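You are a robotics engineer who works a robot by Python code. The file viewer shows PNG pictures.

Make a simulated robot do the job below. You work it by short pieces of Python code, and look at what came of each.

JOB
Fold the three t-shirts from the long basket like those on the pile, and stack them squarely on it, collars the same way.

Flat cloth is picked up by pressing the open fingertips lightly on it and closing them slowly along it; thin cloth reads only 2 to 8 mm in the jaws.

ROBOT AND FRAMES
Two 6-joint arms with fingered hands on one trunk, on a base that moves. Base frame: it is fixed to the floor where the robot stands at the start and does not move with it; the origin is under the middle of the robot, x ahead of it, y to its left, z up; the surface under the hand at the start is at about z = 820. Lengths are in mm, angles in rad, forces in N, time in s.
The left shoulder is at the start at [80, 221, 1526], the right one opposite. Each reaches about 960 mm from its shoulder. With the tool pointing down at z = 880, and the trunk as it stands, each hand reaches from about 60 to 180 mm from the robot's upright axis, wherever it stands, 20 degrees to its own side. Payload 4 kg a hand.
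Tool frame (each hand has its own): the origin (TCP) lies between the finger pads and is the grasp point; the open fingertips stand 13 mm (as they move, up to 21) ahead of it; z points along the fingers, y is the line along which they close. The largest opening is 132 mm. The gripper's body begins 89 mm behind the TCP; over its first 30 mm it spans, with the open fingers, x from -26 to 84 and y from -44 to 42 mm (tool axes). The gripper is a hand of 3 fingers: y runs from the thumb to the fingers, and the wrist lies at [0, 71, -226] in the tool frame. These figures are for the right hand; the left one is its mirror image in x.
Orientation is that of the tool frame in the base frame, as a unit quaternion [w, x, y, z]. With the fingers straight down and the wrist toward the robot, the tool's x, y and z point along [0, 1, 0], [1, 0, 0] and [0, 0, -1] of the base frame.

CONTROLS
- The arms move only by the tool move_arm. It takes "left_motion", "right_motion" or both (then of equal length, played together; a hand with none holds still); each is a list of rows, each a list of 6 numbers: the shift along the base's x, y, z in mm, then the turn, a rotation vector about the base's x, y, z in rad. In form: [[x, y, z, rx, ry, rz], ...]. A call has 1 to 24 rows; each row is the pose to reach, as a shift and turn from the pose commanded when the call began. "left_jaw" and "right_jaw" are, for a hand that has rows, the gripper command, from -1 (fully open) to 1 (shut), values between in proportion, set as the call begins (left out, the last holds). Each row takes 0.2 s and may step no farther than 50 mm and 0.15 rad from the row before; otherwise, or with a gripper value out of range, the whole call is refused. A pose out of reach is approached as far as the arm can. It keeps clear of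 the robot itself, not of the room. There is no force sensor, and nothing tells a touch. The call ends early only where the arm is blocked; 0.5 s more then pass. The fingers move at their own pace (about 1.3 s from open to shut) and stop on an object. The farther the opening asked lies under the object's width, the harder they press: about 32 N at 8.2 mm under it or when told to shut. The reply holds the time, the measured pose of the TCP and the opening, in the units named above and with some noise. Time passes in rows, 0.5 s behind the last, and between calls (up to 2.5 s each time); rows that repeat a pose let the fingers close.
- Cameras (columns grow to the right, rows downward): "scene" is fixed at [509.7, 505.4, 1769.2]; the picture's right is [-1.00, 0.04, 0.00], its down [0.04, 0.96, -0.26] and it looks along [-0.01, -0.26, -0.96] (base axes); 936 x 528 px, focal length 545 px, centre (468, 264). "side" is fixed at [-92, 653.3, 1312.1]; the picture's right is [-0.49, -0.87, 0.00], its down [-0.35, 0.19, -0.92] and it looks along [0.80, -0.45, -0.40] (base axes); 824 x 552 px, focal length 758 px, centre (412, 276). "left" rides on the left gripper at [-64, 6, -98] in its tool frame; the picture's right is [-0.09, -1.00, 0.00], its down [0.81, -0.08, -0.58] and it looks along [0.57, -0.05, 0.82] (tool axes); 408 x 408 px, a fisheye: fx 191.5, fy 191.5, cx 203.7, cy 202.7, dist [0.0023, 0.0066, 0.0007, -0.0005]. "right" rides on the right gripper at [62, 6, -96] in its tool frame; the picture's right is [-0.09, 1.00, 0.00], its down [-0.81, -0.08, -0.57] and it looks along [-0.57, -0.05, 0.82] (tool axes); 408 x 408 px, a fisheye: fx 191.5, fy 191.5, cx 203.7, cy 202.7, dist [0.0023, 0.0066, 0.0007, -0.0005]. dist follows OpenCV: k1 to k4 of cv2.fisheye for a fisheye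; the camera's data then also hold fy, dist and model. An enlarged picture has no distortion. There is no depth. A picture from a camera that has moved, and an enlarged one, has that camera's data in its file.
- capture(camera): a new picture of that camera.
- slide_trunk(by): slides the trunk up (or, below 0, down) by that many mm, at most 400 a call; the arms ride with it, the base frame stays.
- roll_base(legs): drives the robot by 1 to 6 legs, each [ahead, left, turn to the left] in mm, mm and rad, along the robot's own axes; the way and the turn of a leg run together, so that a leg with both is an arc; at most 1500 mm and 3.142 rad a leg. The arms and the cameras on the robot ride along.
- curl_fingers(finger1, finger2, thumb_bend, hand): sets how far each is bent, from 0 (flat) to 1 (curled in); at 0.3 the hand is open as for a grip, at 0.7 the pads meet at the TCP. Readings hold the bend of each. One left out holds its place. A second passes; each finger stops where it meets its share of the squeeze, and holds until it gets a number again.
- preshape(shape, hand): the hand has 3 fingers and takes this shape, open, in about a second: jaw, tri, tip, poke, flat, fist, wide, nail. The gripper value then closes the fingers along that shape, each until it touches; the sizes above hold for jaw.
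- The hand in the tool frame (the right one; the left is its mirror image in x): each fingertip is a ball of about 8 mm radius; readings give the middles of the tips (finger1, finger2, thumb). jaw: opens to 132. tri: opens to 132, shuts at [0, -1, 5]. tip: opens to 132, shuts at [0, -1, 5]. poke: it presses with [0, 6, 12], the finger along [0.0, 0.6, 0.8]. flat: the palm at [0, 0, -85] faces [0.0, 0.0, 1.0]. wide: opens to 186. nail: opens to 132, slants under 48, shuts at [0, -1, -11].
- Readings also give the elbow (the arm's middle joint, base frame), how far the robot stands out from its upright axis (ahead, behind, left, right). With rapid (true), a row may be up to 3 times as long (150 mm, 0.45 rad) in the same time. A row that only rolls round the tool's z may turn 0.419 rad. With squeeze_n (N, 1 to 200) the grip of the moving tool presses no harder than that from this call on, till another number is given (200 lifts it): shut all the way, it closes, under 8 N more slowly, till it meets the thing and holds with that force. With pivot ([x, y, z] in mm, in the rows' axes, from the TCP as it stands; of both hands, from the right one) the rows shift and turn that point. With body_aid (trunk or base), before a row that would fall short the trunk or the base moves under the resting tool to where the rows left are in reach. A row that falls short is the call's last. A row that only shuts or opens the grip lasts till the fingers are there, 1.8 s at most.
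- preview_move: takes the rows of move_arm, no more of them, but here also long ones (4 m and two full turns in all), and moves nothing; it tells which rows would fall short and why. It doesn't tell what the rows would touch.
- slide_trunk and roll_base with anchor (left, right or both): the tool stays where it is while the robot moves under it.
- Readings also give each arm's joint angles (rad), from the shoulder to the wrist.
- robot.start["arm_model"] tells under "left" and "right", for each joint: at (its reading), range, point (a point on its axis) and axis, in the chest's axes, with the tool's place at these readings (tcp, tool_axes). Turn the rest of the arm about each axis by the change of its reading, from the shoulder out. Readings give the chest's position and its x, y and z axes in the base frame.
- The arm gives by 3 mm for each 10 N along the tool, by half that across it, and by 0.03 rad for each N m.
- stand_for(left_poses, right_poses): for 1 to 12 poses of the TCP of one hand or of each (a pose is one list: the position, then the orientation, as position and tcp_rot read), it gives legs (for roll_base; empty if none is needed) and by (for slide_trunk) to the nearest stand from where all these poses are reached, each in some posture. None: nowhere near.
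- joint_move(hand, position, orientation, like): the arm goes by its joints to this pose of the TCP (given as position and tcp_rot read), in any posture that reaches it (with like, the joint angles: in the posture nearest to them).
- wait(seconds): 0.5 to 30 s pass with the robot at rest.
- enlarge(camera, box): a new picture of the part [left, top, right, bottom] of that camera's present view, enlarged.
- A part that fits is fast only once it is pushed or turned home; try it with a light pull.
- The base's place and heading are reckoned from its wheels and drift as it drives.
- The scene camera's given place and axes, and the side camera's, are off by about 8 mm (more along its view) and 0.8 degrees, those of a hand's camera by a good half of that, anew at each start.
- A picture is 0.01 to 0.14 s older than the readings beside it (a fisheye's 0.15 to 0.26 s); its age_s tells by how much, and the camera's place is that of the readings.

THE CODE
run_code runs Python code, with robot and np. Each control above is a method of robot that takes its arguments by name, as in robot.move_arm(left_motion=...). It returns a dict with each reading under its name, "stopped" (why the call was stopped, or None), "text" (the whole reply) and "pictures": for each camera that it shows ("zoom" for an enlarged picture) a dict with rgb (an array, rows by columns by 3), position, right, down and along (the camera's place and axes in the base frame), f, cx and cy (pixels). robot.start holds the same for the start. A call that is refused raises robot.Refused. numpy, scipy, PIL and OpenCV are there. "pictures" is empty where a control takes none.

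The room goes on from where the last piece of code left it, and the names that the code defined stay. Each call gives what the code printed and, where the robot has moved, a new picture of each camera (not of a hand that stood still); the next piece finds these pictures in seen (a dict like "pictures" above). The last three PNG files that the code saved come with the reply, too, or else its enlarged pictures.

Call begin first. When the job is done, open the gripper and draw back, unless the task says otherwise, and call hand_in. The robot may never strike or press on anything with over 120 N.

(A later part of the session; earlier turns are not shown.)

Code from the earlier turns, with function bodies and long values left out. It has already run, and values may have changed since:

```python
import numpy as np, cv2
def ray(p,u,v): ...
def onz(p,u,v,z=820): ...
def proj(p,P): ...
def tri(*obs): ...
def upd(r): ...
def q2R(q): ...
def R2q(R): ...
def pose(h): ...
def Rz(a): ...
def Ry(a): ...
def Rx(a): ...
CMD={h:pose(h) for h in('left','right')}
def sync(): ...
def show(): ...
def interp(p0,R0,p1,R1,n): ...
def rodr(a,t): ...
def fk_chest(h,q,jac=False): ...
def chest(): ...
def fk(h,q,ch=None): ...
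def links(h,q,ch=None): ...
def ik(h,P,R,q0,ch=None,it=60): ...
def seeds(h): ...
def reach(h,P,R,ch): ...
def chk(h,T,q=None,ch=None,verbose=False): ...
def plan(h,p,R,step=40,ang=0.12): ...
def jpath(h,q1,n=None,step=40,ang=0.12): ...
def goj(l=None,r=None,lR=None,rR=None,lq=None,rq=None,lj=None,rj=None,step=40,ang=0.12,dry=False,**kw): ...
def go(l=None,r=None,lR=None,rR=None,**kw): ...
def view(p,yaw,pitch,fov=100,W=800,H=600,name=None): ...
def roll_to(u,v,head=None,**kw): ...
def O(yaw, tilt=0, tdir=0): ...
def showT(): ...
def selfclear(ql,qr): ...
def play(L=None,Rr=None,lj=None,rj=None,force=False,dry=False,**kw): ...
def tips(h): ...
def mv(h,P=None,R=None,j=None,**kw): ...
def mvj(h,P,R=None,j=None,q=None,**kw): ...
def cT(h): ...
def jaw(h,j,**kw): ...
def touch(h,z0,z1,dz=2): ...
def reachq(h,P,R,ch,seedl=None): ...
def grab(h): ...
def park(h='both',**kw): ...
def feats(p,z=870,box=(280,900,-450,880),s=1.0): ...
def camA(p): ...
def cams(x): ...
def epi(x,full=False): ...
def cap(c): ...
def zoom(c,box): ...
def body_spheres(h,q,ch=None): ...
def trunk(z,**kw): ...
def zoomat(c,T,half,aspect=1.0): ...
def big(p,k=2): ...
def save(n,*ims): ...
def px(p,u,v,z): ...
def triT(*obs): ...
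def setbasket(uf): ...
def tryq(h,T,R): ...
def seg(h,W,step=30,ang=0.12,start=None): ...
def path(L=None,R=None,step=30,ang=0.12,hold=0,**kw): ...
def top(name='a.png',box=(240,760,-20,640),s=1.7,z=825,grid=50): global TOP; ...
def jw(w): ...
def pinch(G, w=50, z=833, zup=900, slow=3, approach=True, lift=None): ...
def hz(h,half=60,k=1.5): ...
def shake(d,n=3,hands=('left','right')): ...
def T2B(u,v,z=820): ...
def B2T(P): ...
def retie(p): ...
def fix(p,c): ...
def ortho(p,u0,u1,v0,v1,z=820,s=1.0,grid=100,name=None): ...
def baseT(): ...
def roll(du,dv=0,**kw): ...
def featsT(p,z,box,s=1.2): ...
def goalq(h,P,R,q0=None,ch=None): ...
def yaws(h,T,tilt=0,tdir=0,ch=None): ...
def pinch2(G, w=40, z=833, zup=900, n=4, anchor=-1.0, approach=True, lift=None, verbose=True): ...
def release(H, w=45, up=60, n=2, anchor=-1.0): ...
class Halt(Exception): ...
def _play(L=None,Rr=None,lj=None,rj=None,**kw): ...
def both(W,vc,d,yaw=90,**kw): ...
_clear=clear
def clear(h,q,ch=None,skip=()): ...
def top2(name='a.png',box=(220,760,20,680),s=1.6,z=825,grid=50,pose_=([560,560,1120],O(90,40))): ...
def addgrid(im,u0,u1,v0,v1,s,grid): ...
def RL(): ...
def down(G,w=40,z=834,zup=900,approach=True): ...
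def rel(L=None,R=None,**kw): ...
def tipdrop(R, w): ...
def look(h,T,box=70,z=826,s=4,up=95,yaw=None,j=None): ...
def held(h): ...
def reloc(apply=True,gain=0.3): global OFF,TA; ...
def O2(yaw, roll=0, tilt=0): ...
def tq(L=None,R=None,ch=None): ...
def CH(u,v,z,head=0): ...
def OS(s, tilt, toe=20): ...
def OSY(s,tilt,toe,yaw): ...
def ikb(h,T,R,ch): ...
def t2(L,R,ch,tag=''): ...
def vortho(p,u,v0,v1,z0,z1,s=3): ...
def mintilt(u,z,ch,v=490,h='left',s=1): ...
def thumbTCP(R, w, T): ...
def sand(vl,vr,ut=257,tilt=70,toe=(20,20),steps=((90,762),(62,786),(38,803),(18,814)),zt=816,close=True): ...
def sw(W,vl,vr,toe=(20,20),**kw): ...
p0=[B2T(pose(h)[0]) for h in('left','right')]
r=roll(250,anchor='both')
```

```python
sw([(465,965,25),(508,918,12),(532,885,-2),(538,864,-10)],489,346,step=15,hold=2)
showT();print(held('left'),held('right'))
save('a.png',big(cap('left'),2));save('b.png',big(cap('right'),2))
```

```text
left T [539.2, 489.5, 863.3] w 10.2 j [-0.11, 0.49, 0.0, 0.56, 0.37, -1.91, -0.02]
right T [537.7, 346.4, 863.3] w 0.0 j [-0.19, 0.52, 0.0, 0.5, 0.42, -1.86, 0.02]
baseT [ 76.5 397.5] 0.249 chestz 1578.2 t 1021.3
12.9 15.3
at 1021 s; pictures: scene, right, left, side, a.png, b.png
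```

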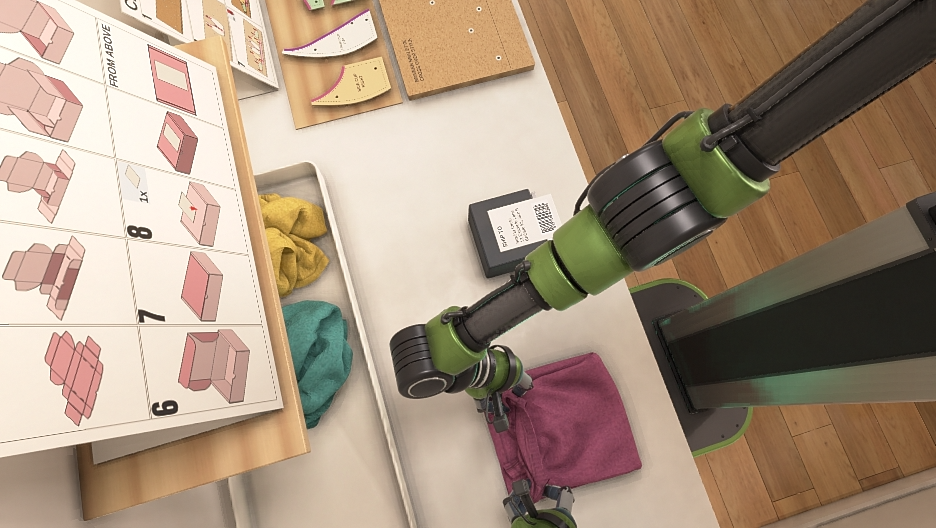

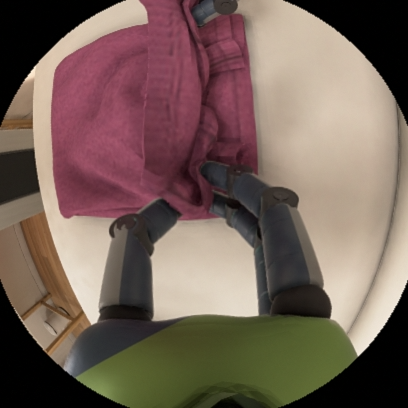

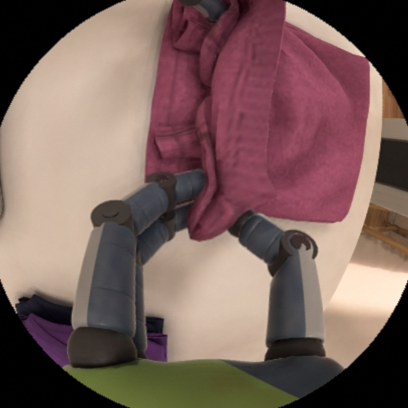

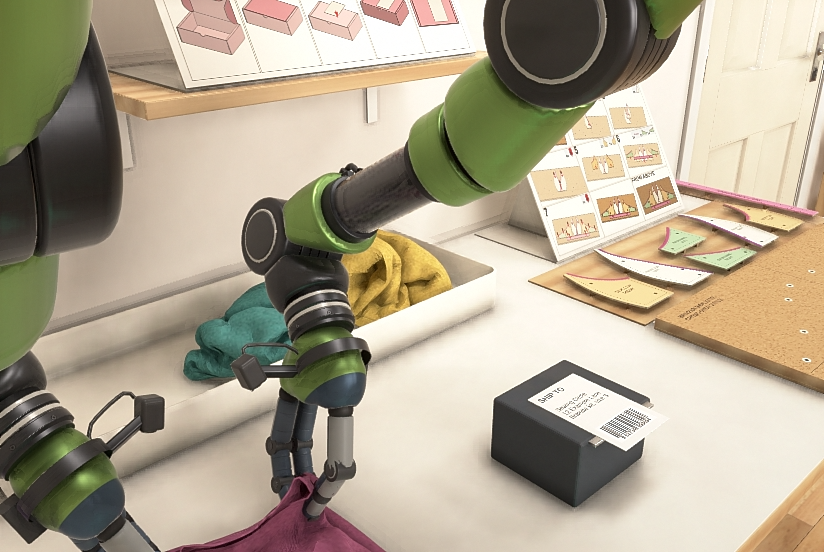

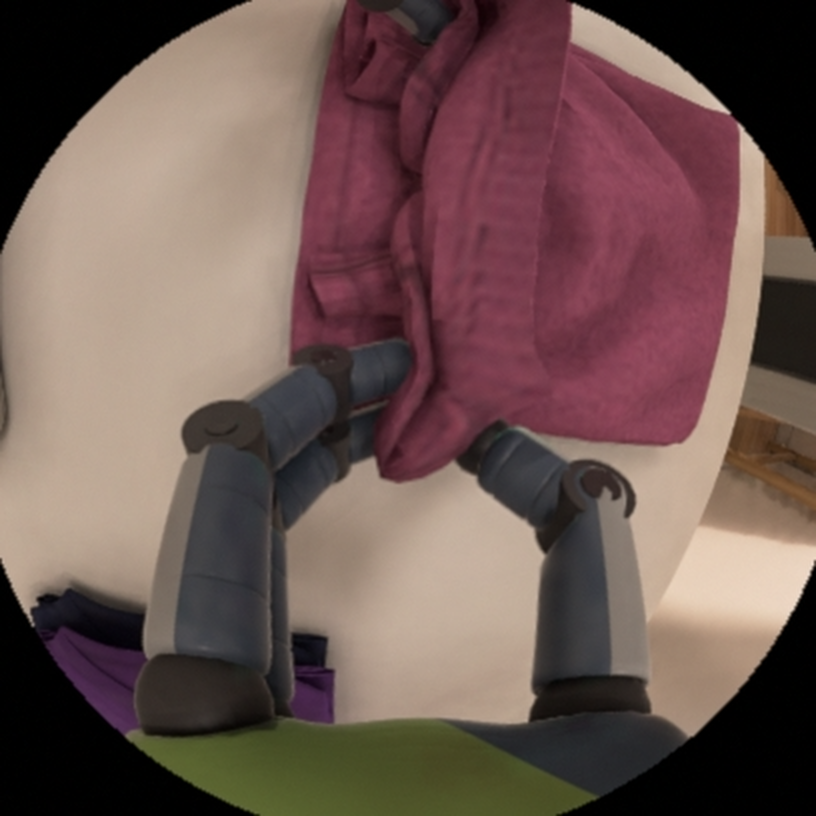

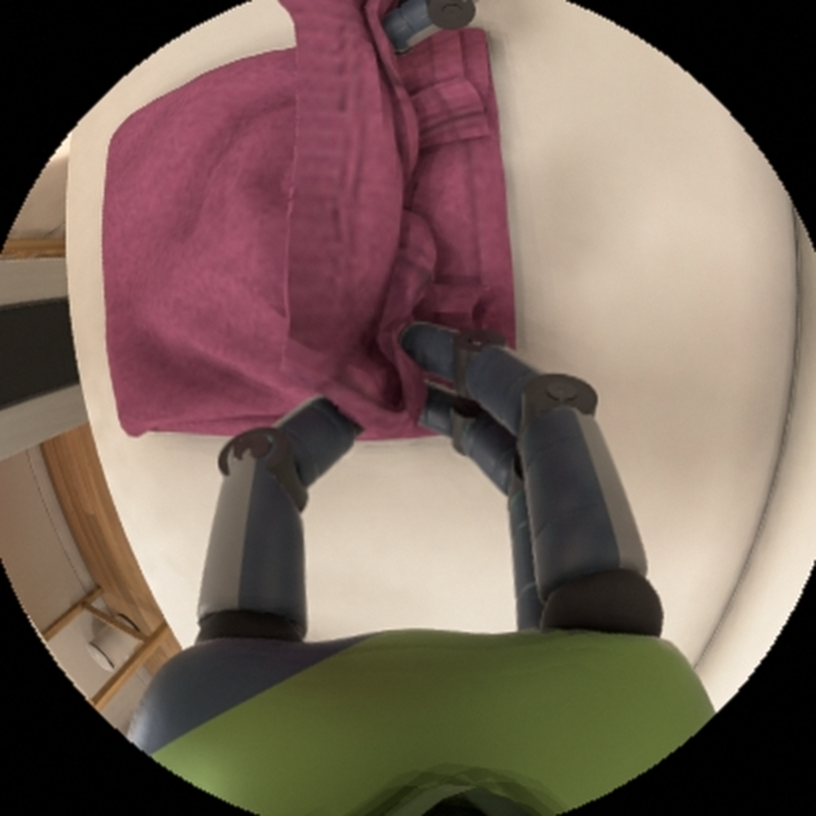

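```python
th={h:tips(h)[2] for h in('left','right')};print(th)
def thp(W,w,toe=(20,20),**kw):
    # W: [(u,vl,vr,z,tilt)] thumb-centre waypoints
    return path(L=[(thumbTCP(OS(1,t,toe[0]),w,[u,vl,z]),OS(1,t,toe[0])) for u,vl,vr,z,t in W],R=[(thumbTCP(OS(-1,t,toe[1]),w,[u,vr,z]),OS(-1,t,toe[1])) for u,vl,vr,z,t in W],lj=jw(w),rj=jw(w),**kw)
thp([(531,488,347,863,-6)],20)
thp([(531,488,347,864,-2)],40,hold=1)
thp([(560,482,353,864,4),(595,480,355,864,14)],40,step=10)
thp([(600,484,351,920,25)],40,step=20)
save('b.png',big(cap('left'),2))
path(L=[([520,600,1000],OS(1,40,20))],R=[([520,200,1000],OS(-1,40,20))],step=45)
top(box=(250,700,250,600),s=2,z=840)
```

```text
{'left': array([534.67, 490.05, 864.76]), 'right': array([527.61, 348.31, 860.49])}
at 1029 s; pictures: scene, right, left, side, b.png, a.png
```

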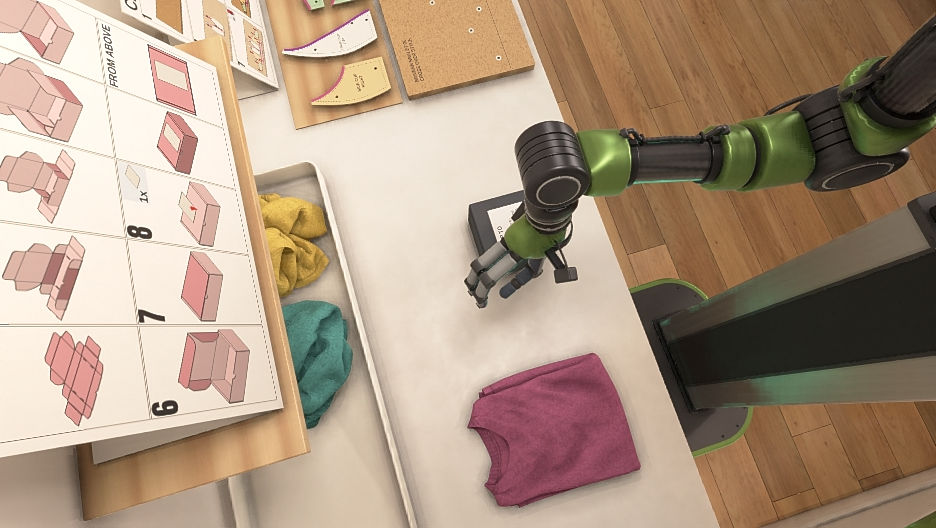

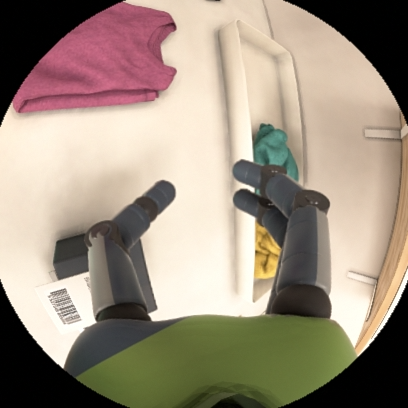

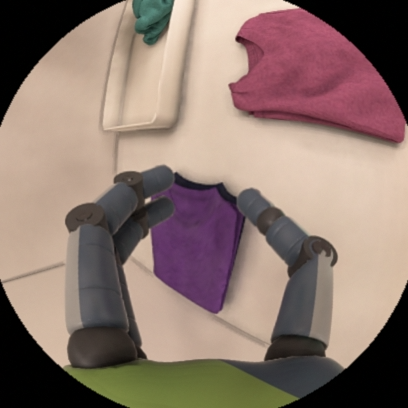

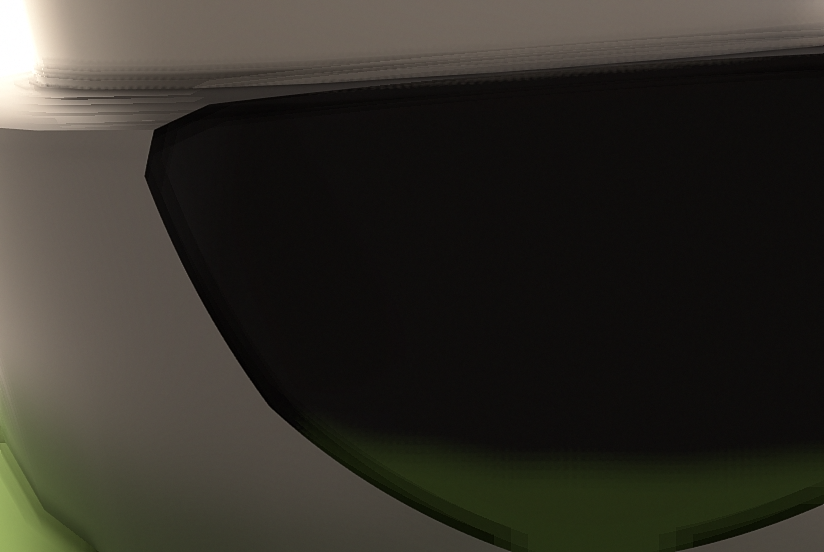

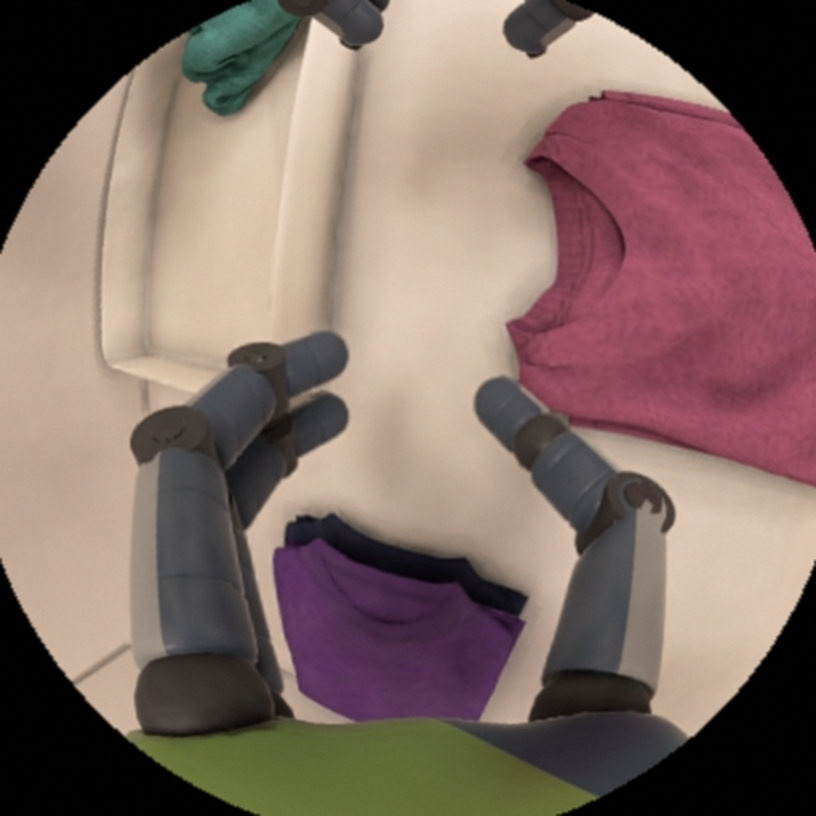

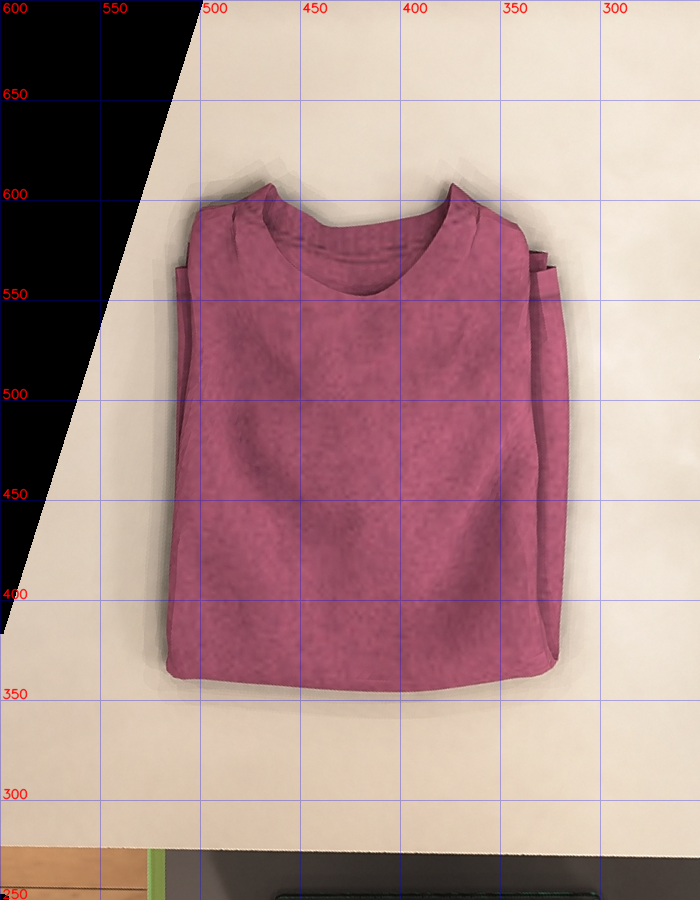

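```python
roll(-110);trunk(1540);RL();showT()
q=None
for h,ys in(('left',range(-90,91,30)),('right',range(90,-91,-30))):
    for y in ys:
        q,e,m=ikb(h,[478,418,845],O(y,0),None);print(h,y,'e%.3f m%.2f'%(e,m),np.round(q,2).tolist(),_clear(h,q))
    q,e,m=ikb(h,[330,418,845],O(y,0),None);print(h,y,'e%.3f m%.2f'%(e,m),np.round(q,2).tolist(),_clear(h,q))
pr=cap('right');pl=cap('left')
top(box=(250,700,250,600),s=2,z=835)
```

```text
reloc [-3.199, -6.019, -0.003] inl 14
left T [413.2, 605.6, 961.2] w 39.4 j [0.21, -0.26, 0.0, 1.94, 0.26, -1.76, -0.39]
right T [565.3, -125.0, 1060.1] w 39.9 j [0.78, 0.44, 0.0, 1.31, 0.91, -1.83, 0.78]
baseT [-30.6 402.7] 0.245 chestz 1541.8 t 1036.3
left -90 e0.000 m0.38 [-0.57, 0.47, 0.0, 0.75, -0.57, -1.63, -0.91] (61, 'fing', 'table')
left -60 e0.001 m0.28 [-0.52, 0.61, 0.0, 0.49, -0.33, -1.72, -0.47] (61, 'fing', 'table')
left -30 e0.004 m0.18 [-0.45, 0.76, 0.0, 0.21, -0.04, -1.66, -0.06] (62, 'fing', 'table')
left 0 e0.000 m0.29 [-0.39, 0.66, 0.0, 0.4, 0.25, -1.72, 0.34] (61, 'fing', 'table')
left 30 e0.000 m0.33 [-0.33, 0.51, 0.0, 0.67, 0.51, -1.67, 0.78] (61, 'fing', 'table')
left 60 e0.000 m0.52 [-0.3, 0.37, 0.0, 0.9, 0.68, -1.48, 1.21] (61, 'fing', 'table')
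left 90 e0.000 m0.81 [-0.3, 0.24, 0.0, 1.09, 0.72, -1.2, 1.65] (61, 'fing', 'table')
left 90 e0.000 m0.85 [-0.44, -0.15, 0.0, 1.55, 0.69, -1.16, 1.81] (61, 'fing', 'table')
right 90 e0.000 m0.41 [-0.62, 0.57, 0.0, 0.58, -0.55, -1.6, -0.84] (61, 'fing', 'table')
right 60 e0.020 m0.02 [-0.57, 0.83, 0.0, 0.06, -0.3, -1.53, -0.37] (66, 'fing', 'table')
right 30 e0.044 m0.17 [-0.51, 0.62, 0.0, 0.53, -0.01, -1.84, -0.02] (74, 'fing', 'table')
right 0 e0.030 m0.11 [-0.44, 0.8, 0.0, 0.14, 0.27, -1.59, 0.35] (65, 'fing', 'table')
right -30 e0.000 m0.40 [-0.39, 0.58, 0.0, 0.55, 0.53, -1.6, 0.8] (61, 'fing', 'table')
right -60 e0.000 m0.58 [-0.36, 0.41, 0.0, 0.84, 0.69, -1.43, 1.24] (61, 'fing', 'table')
right -90 e0.001 m0.86 [-0.37, 0.28, 0.0, 1.04, 0.72, -1.15, 1.69] (61, 'fing', 'table')
right -90 e0.000 m0.90 [-0.53, -0.11, 0.0, 1.51, 0.67, -1.11, 1.88] (61, 'fing', 'table')
at 1036 s; pictures: scene, right, left, side, a.png
```

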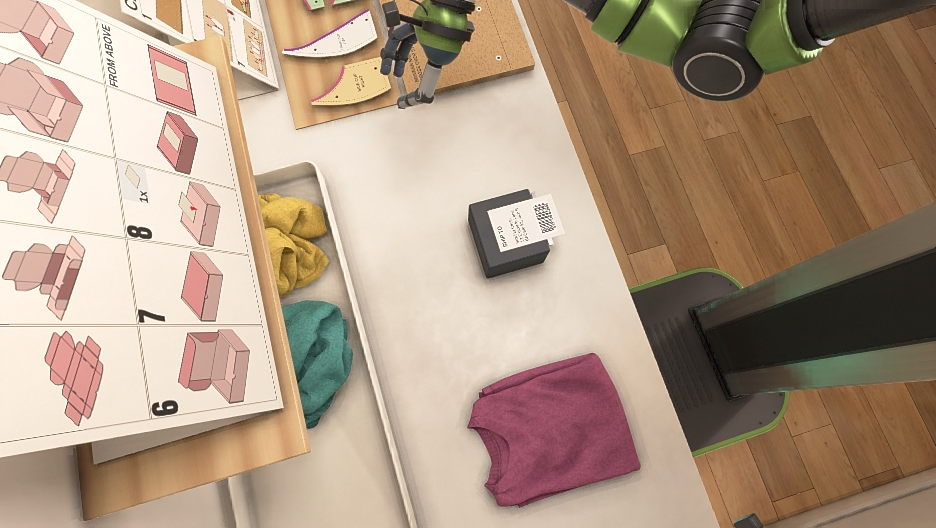

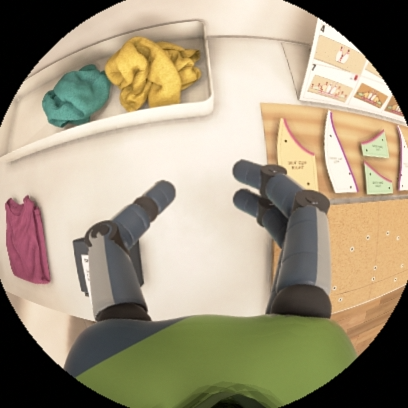

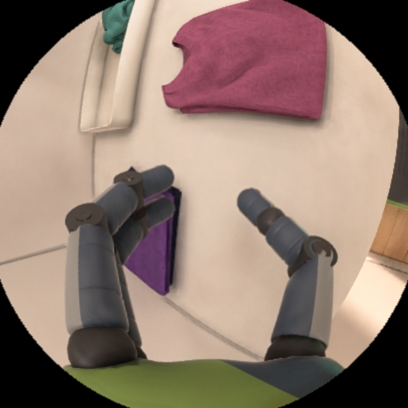

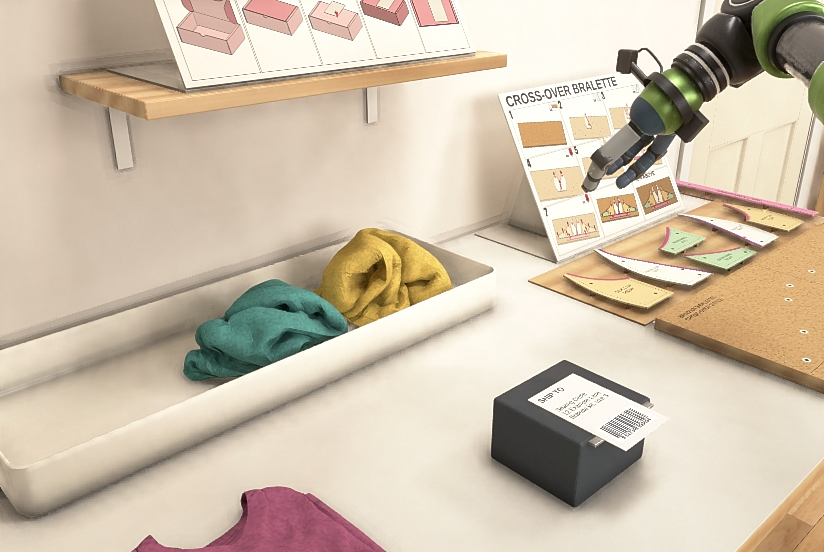

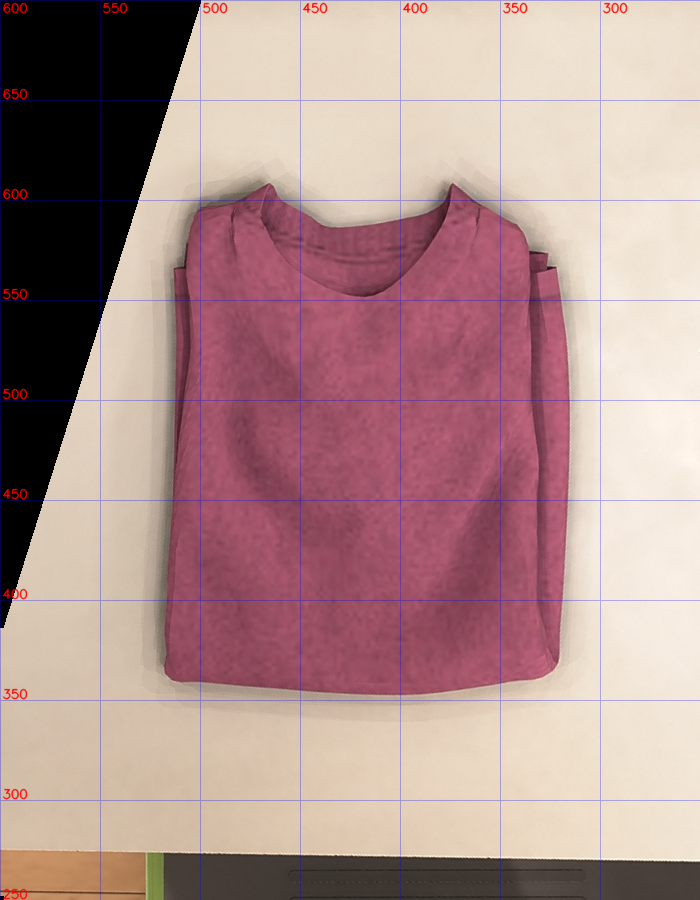

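```python
jaw('right',-1)
down({'left':(485,419,O(-90,0))},w=116,z=842,zup=930)
save('a.png',big(cap('left'),2))
path(L=[([465,419,842],O(-70,0)),([452,419,842],O(-30,0))],step=10,ang=0.07)
showT();print(tips('left').round())
save('b.png',big(cap('left'),2))
```

```text
left down [486.4 417.4 842.8] tipz [829.2 829.8 830.4]
left T [454.3, 418.3, 844.3] w 116.4 j [-0.48, 0.52, 0.0, 0.66, -0.03, -1.87, -0.04]
right T [564.5, -123.8, 1058.8] w 131.1 j [0.78, 0.44, 0.0, 1.32, 0.91, -1.83, 0.78]
baseT [-30.6 402.7] 0.245 chestz 1541.5 t 1047.1
[[505. 375. 839.]
 [517. 395. 839.]
 [396. 452. 840.]]
at 1047 s; pictures: scene, right, left, side, a.png, b.png
```

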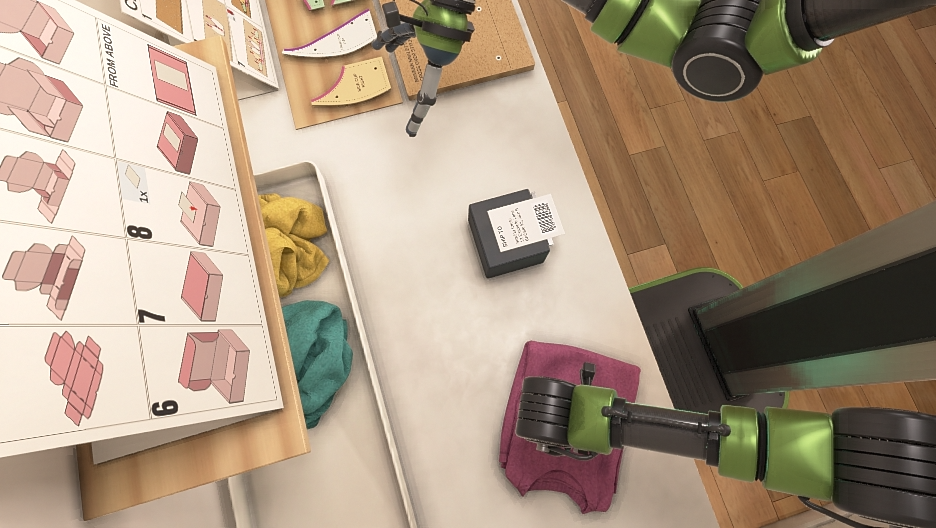

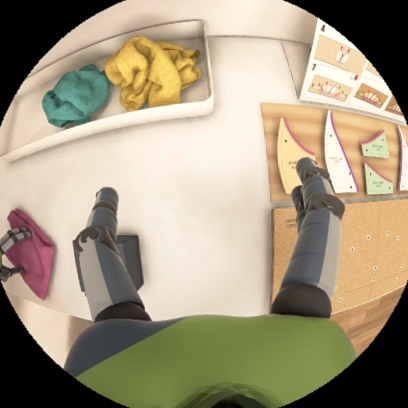

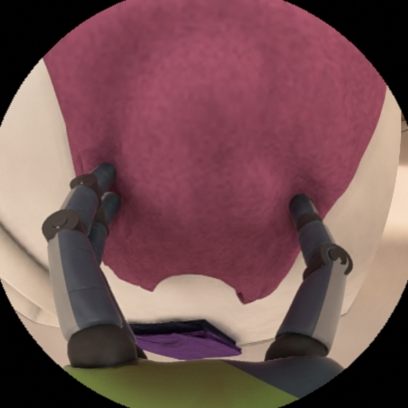

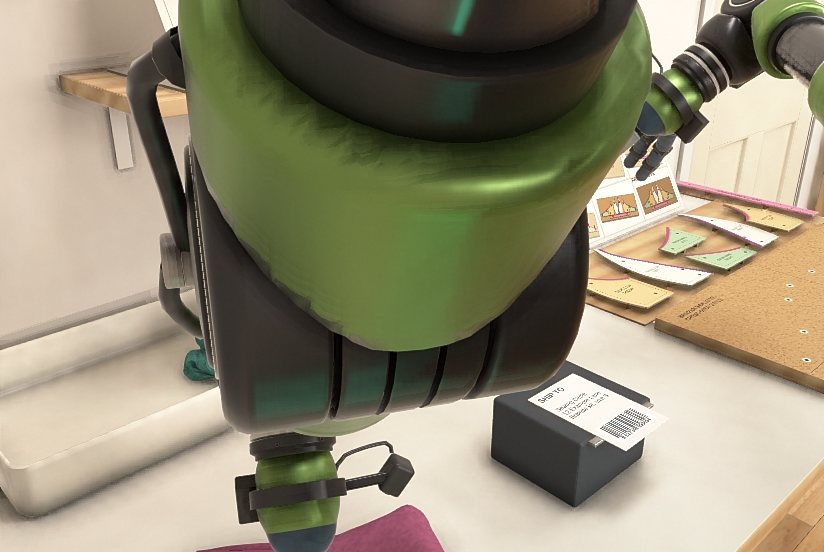

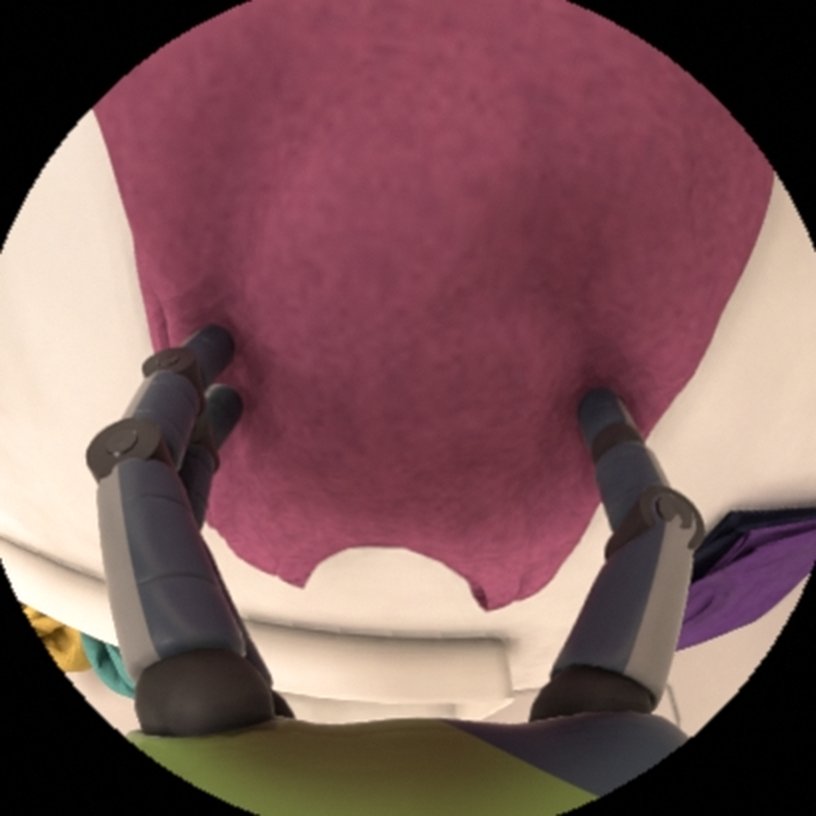

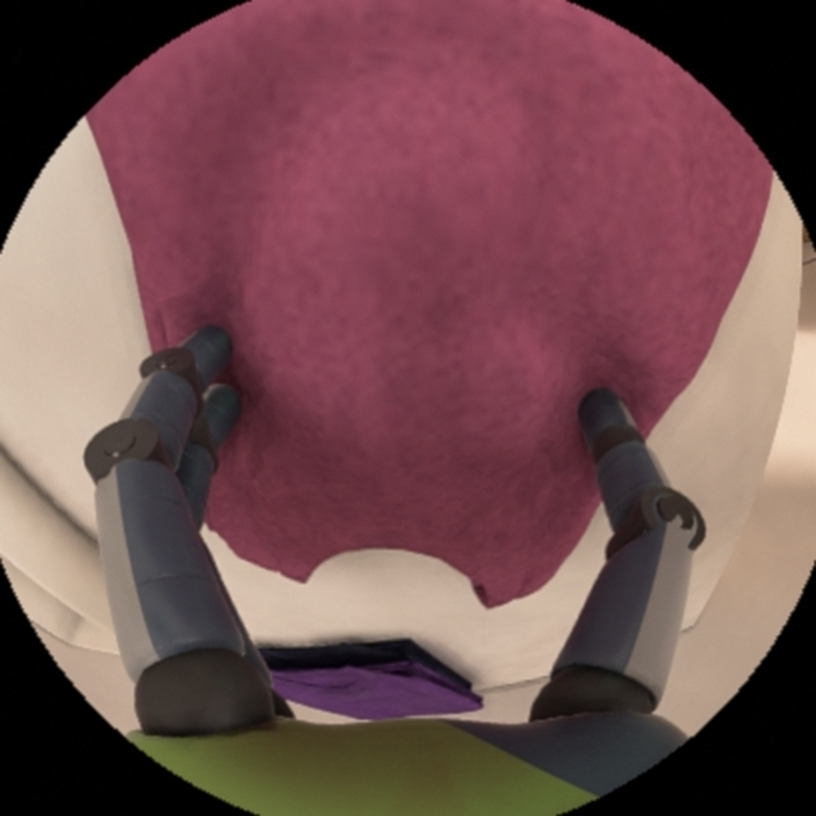

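```python
path(L=[([452,419,842],O(30,0)),([440,419,842],O(90,0))],step=10,ang=0.09)
path(L=[([326,419,842],O(90,0))],step=12)
rel(L=[0,0,70],step=20)
mv('left',[300,600,980],O(90,20),step=45)
roll(-135);trunk(1578);RL()
top(box=(180,560,250,600),s=2,z=830)
```

```text
reloc [1.315, 0.855, -0.006] inl 39
at 1064 s; pictures: scene, right, left, side, a.png
```

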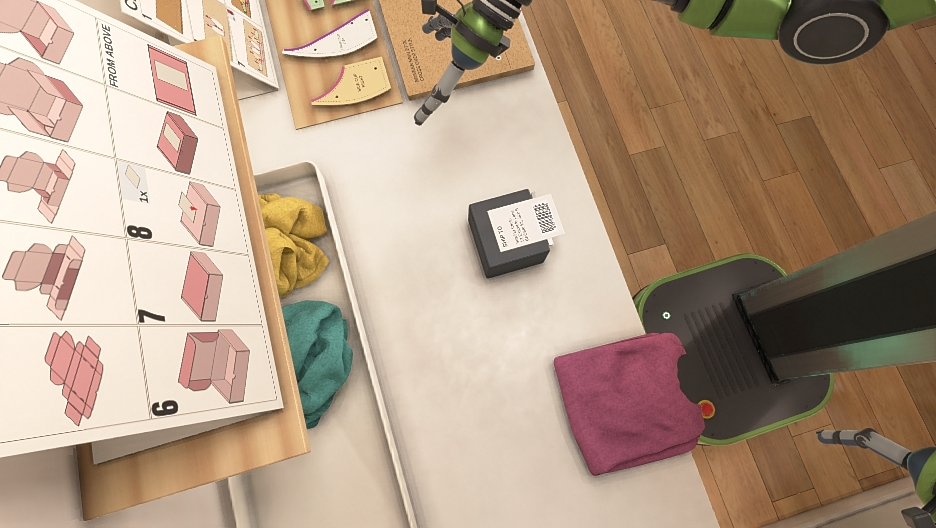

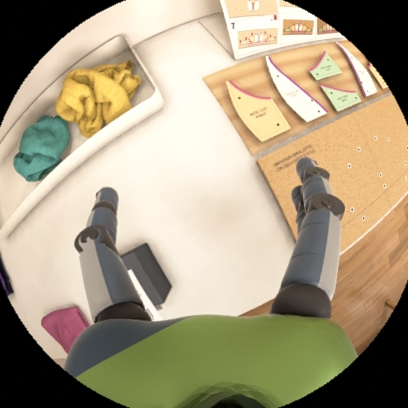

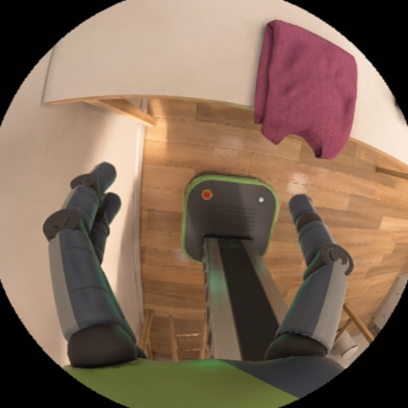

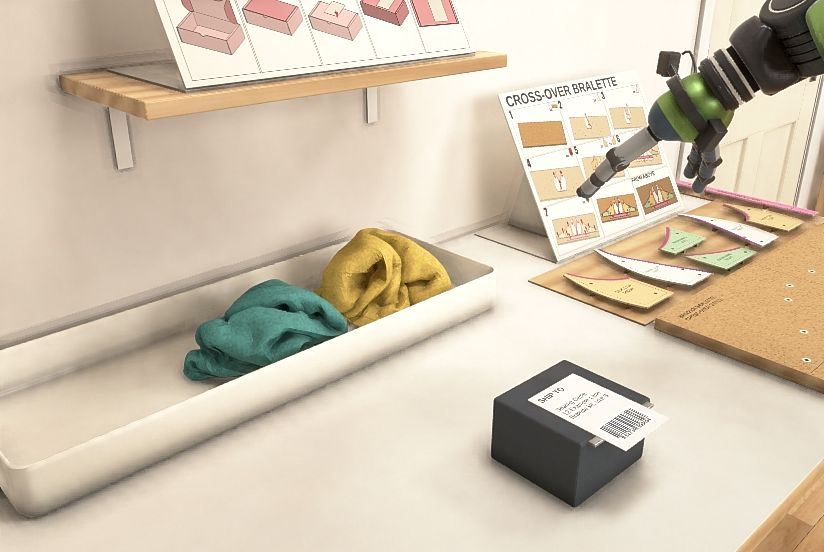

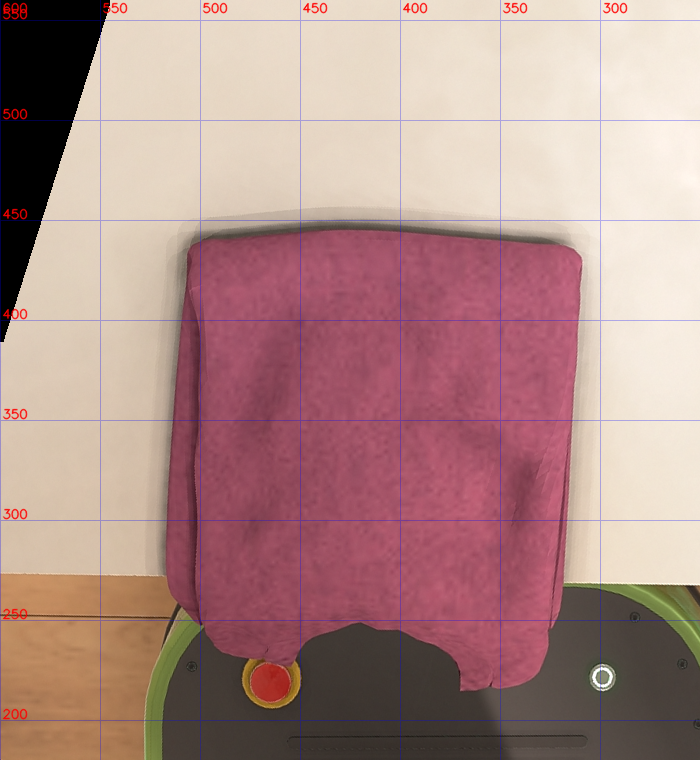

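```python
TOE=(33,7)
def pair(C,psi,t,d,toe=None):
    toe=toe or TOE;o=Rz(psi).apply([0,d/2,0]);C=np.array(C,float)
    return (C+o,OSY(1,t,toe[0],psi)),(C-o,OSY(-1,t,toe[1],psi))
def pp(W,d,**kw):
    P=[pair(w[:3],w[3],w[4],d) for w in W]
    return path(L=[p[0] for p in P],R=[p[1] for p in P],**kw)
mv('right',[300,150,1000],O(-60,30),step=45)
goj(l=T2B(165,500,850),lR=OS(1,65,TOE[0]),r=T2B(165,325,850),rR=OS(-1,65,TOE[1]),lj=jw(70),rj=jw(70),step=40)
upd(robot.wait(seconds=0.5))
pl=cap('left');pr=cap('right')
save('a.png',np.vstack([vortho(pl,255,270,560,740,880),vortho(pr,255,270,560,740,880)]))
for ch,W in[(CH(-167,402,1578),[(257,415,828,0,70),(300,415,1100,0,60)]),(CH(190,500,1540),[(657,515,1060,0,60),(657,560,1090,30,55),(657,620,1090,60,55),(658,700,1090,90,55),(658,820,1075,90,55),(658,790,1030,90,50),(658,720,950,90,45),(658,681,885,90,38),(658,600,885,90,38)])]:
    for w in W: t2(*pair(w[:3],w[3],w[4],140),ch,str(w))
```

```text
(257, 415, 828, 0, 70) L e0.00 m0.93 [-0.1, -0.2, 0.0, 1.1, 0.8, -0.6, -1.0] (36, 'fing', 'table') | R e0.00 m0.94 [-0.7, -0.2, 0.0, 1.1, -0.5, -0.5, 1.0] (45, 'fing', 'table') (39, 'cam', 'cam')
(300, 415, 1100, 0, 60) L e0.00 m0.44 [-0.1, -0.3, 0.0, 2.1, 0.4, -1.5, -0.4] (206, 'elbow', 'lwall') | R e0.00 m0.41 [-0.5, -0.3, 0.0, 2.2, -0.1, -1.5, 0.4] (270, 'tip', 'printer') (39, 'cam', 'cam')
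(657, 515, 1060, 0, 60) L e0.00 m0.45 [-0.0, -0.3, 0.0, 2.1, 0.4, -1.5, -0.4] (109, 'elbow', 'lwall') | R e0.00 m0.42 [-0.5, -0.3, 0.0, 2.1, -0.1, -1.5, 0.4] (126, 'tip', 'shelf') (39, 'cam', 'cam')
(657, 560, 1090, 30, 55) L e0.00 m0.22 [-0.2, -0.5, 0.0, 2.3, 0.2, -1.5, 0.4] (79, 'elbow', 'lwall') | R e0.00 m0.24 [-0.4, -0.1, 0.0, 2.1, 0.1, -1.8, -0.2] (111, 'box', 'shelf') (39, 'cam', 'cam')
(657, 620, 1090, 60, 55) L e0.00 m0.21 [-0.5, -0.5, 0.0, 2.4, -0.2, -1.4, 1.1] (38, 'elbow', 'lwall') | R e0.00 m0.20 [-0.4, 0.2, 0.0, 1.8, 0.2, -1.8, -0.7] (72, 'wrist', 'shelf') (39, 'cam', 'cam')
(658, 700, 1090, 90, 55) L e0.00 m0.30 [-0.6, -0.4, 0.0, 2.3, -0.4, -1.6, 1.7] (60, 'elbow', 'lwall') | R e0.00 m0.26 [-0.5, 0.5, 0.0, 1.3, 0.3, -1.7, -1.1] (140, 'fore', 'shelf') (39, 'cam', 'cam')
(658, 820, 1075, 90, 55) L e0.00 m0.26 [-0.1, -0.5, 0.0, 2.3, -0.2, -1.4, 1.2] (53, 'tip', 'lwall') | R e0.00 m0.53 [-0.7, 0.8, 0.0, 0.8, 0.3, -1.5, -1.0] (52, 'tip', 'lwall') (39, 'cam', 'cam')
(658, 790, 1030, 90, 50) L e0.00 m0.36 [-0.1, -0.5, 0.0, 2.2, -0.1, -1.3, 1.3] (80, 'tip', 'lwall') | R e0.00 m0.55 [-0.7, 0.8, 0.0, 0.7, 0.2, -1.5, -1.0] (80, 'tip', 'lwall') (39, 'cam', 'cam')
(658, 720, 950, 90, 45) L e0.00 m0.60 [-0.4, -0.4, 0.0, 2.0, -0.2, -1.1, 1.6] (64, 'elbow', 'lwall') | R e0.00 m0.59 [-0.6, 0.7, 0.0, 0.6, 0.1, -1.4, -1.1] (109, 'knuckle', 'bk_l') (39, 'cam', 'cam')
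(658, 681, 885, 90, 38) L e0.00 m0.77 [-0.5, -0.4, 0.0, 1.8, -0.1, -0.9, 1.7] (65, 'elbow', 'lwall') | R e0.04 m0.00 [-0.6, 0.9, 0.0, 0.0, 0.0, -1.0, -1.1] (55, 'knuckle', 'bk_f') (35, 'cam', 'cam')
(658, 600, 885, 90, 38) L e0.00 m0.88 [-0.7, -0.3, 0.0, 1.7, -0.2, -1.0, 2.0] (70, 'elbow', 'lwall') | R e0.00 m0.64 [-0.5, 0.6, 0.0, 0.7, 0.0, -1.4, -1.2] (-16, 'knuckle', 'bk_f') (39, 'cam', 'cam')
at 1072 s; pictures: scene, right, left, side, a.png
```

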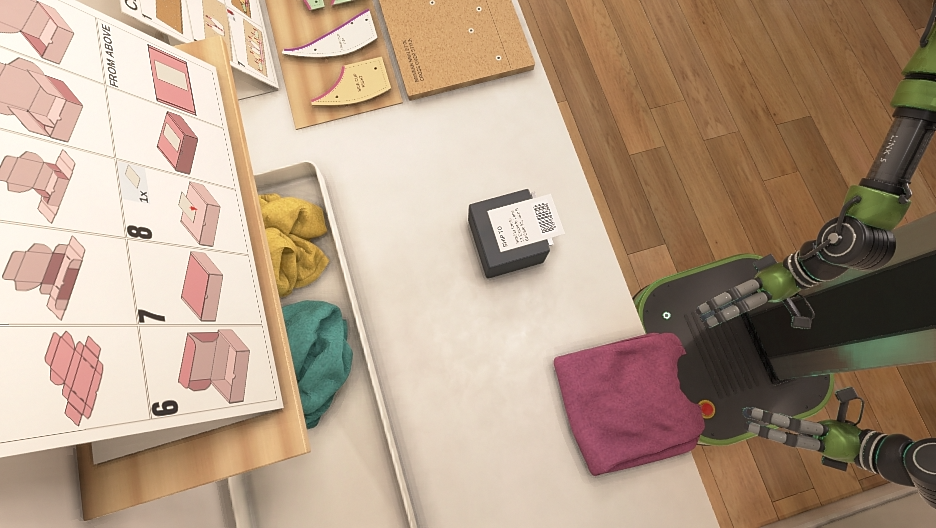

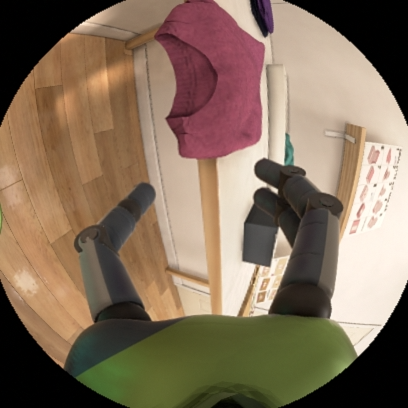

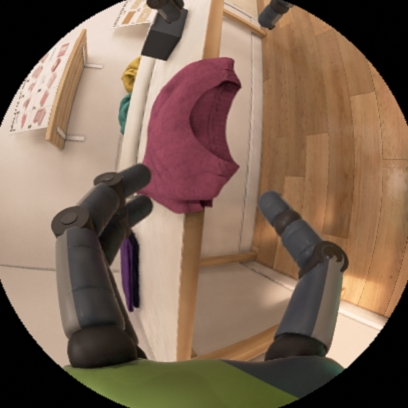

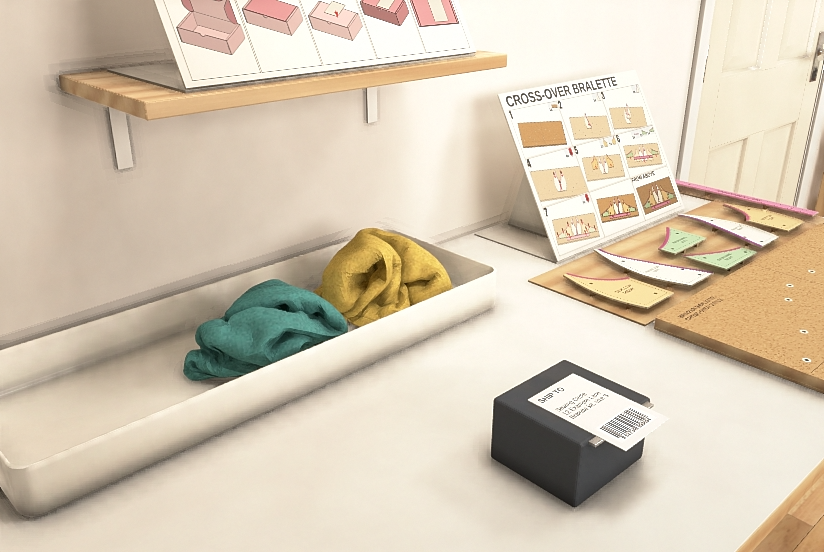

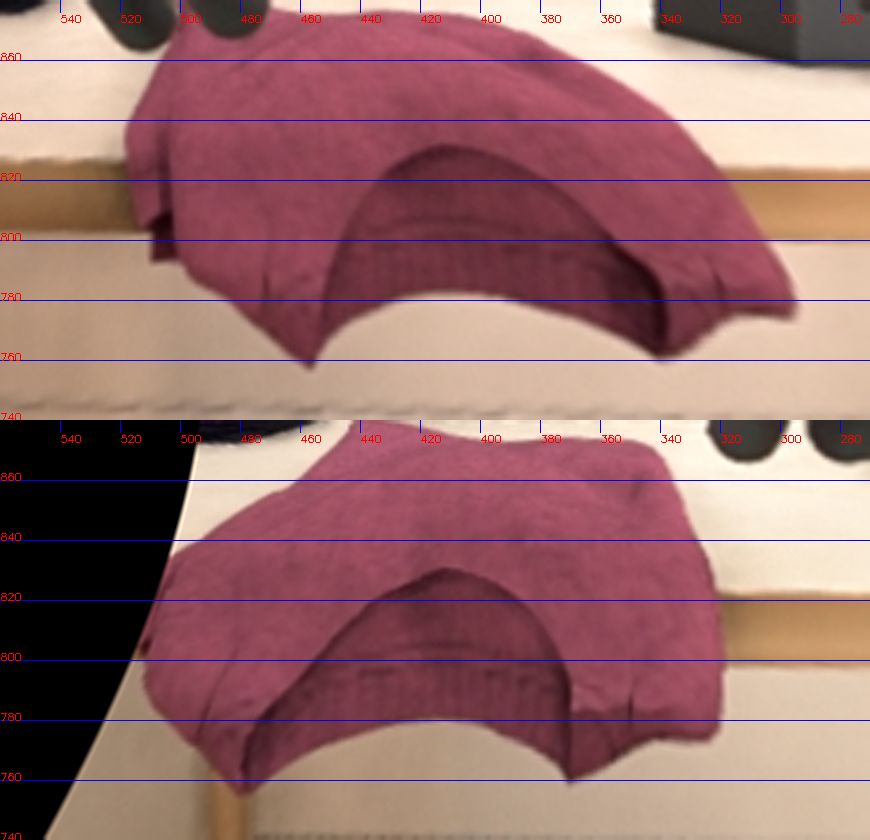

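```python
path(L=[([215,610,830],OS(1,80,40))],R=[([215,225,830],OS(-1,80,40))],lj=jw(100),rj=jw(100),step=35,hold=3)
print(B2T(cap('left')['position']),B2T(cap('right')['position']))
zl=zoomat('left',[255,505,805],40);zr=zoomat('right',[255,325,805],40)
save('a.png',big(zl,2));save('b.png',big(zr,2))
for p,v in((zl,512),(zr,320)):
    print([np.round(np.array(px(p,u,v,z))*2).tolist() for u,z in[(268,820),(268,794),(248,820),(248,794)]])
```

```text
[104.52 622.72 859.88] [ 88.16 206.   857.65]
[[232.0, 574.0], [405.0, 614.0], [278.0, 478.0], [470.0, 527.0]]
[[572.0, 547.0], [399.0, 582.0], [533.0, 458.0], [343.0, 500.0]]
at 1074 s; pictures: scene, right, left, side, a.png, b.png
```

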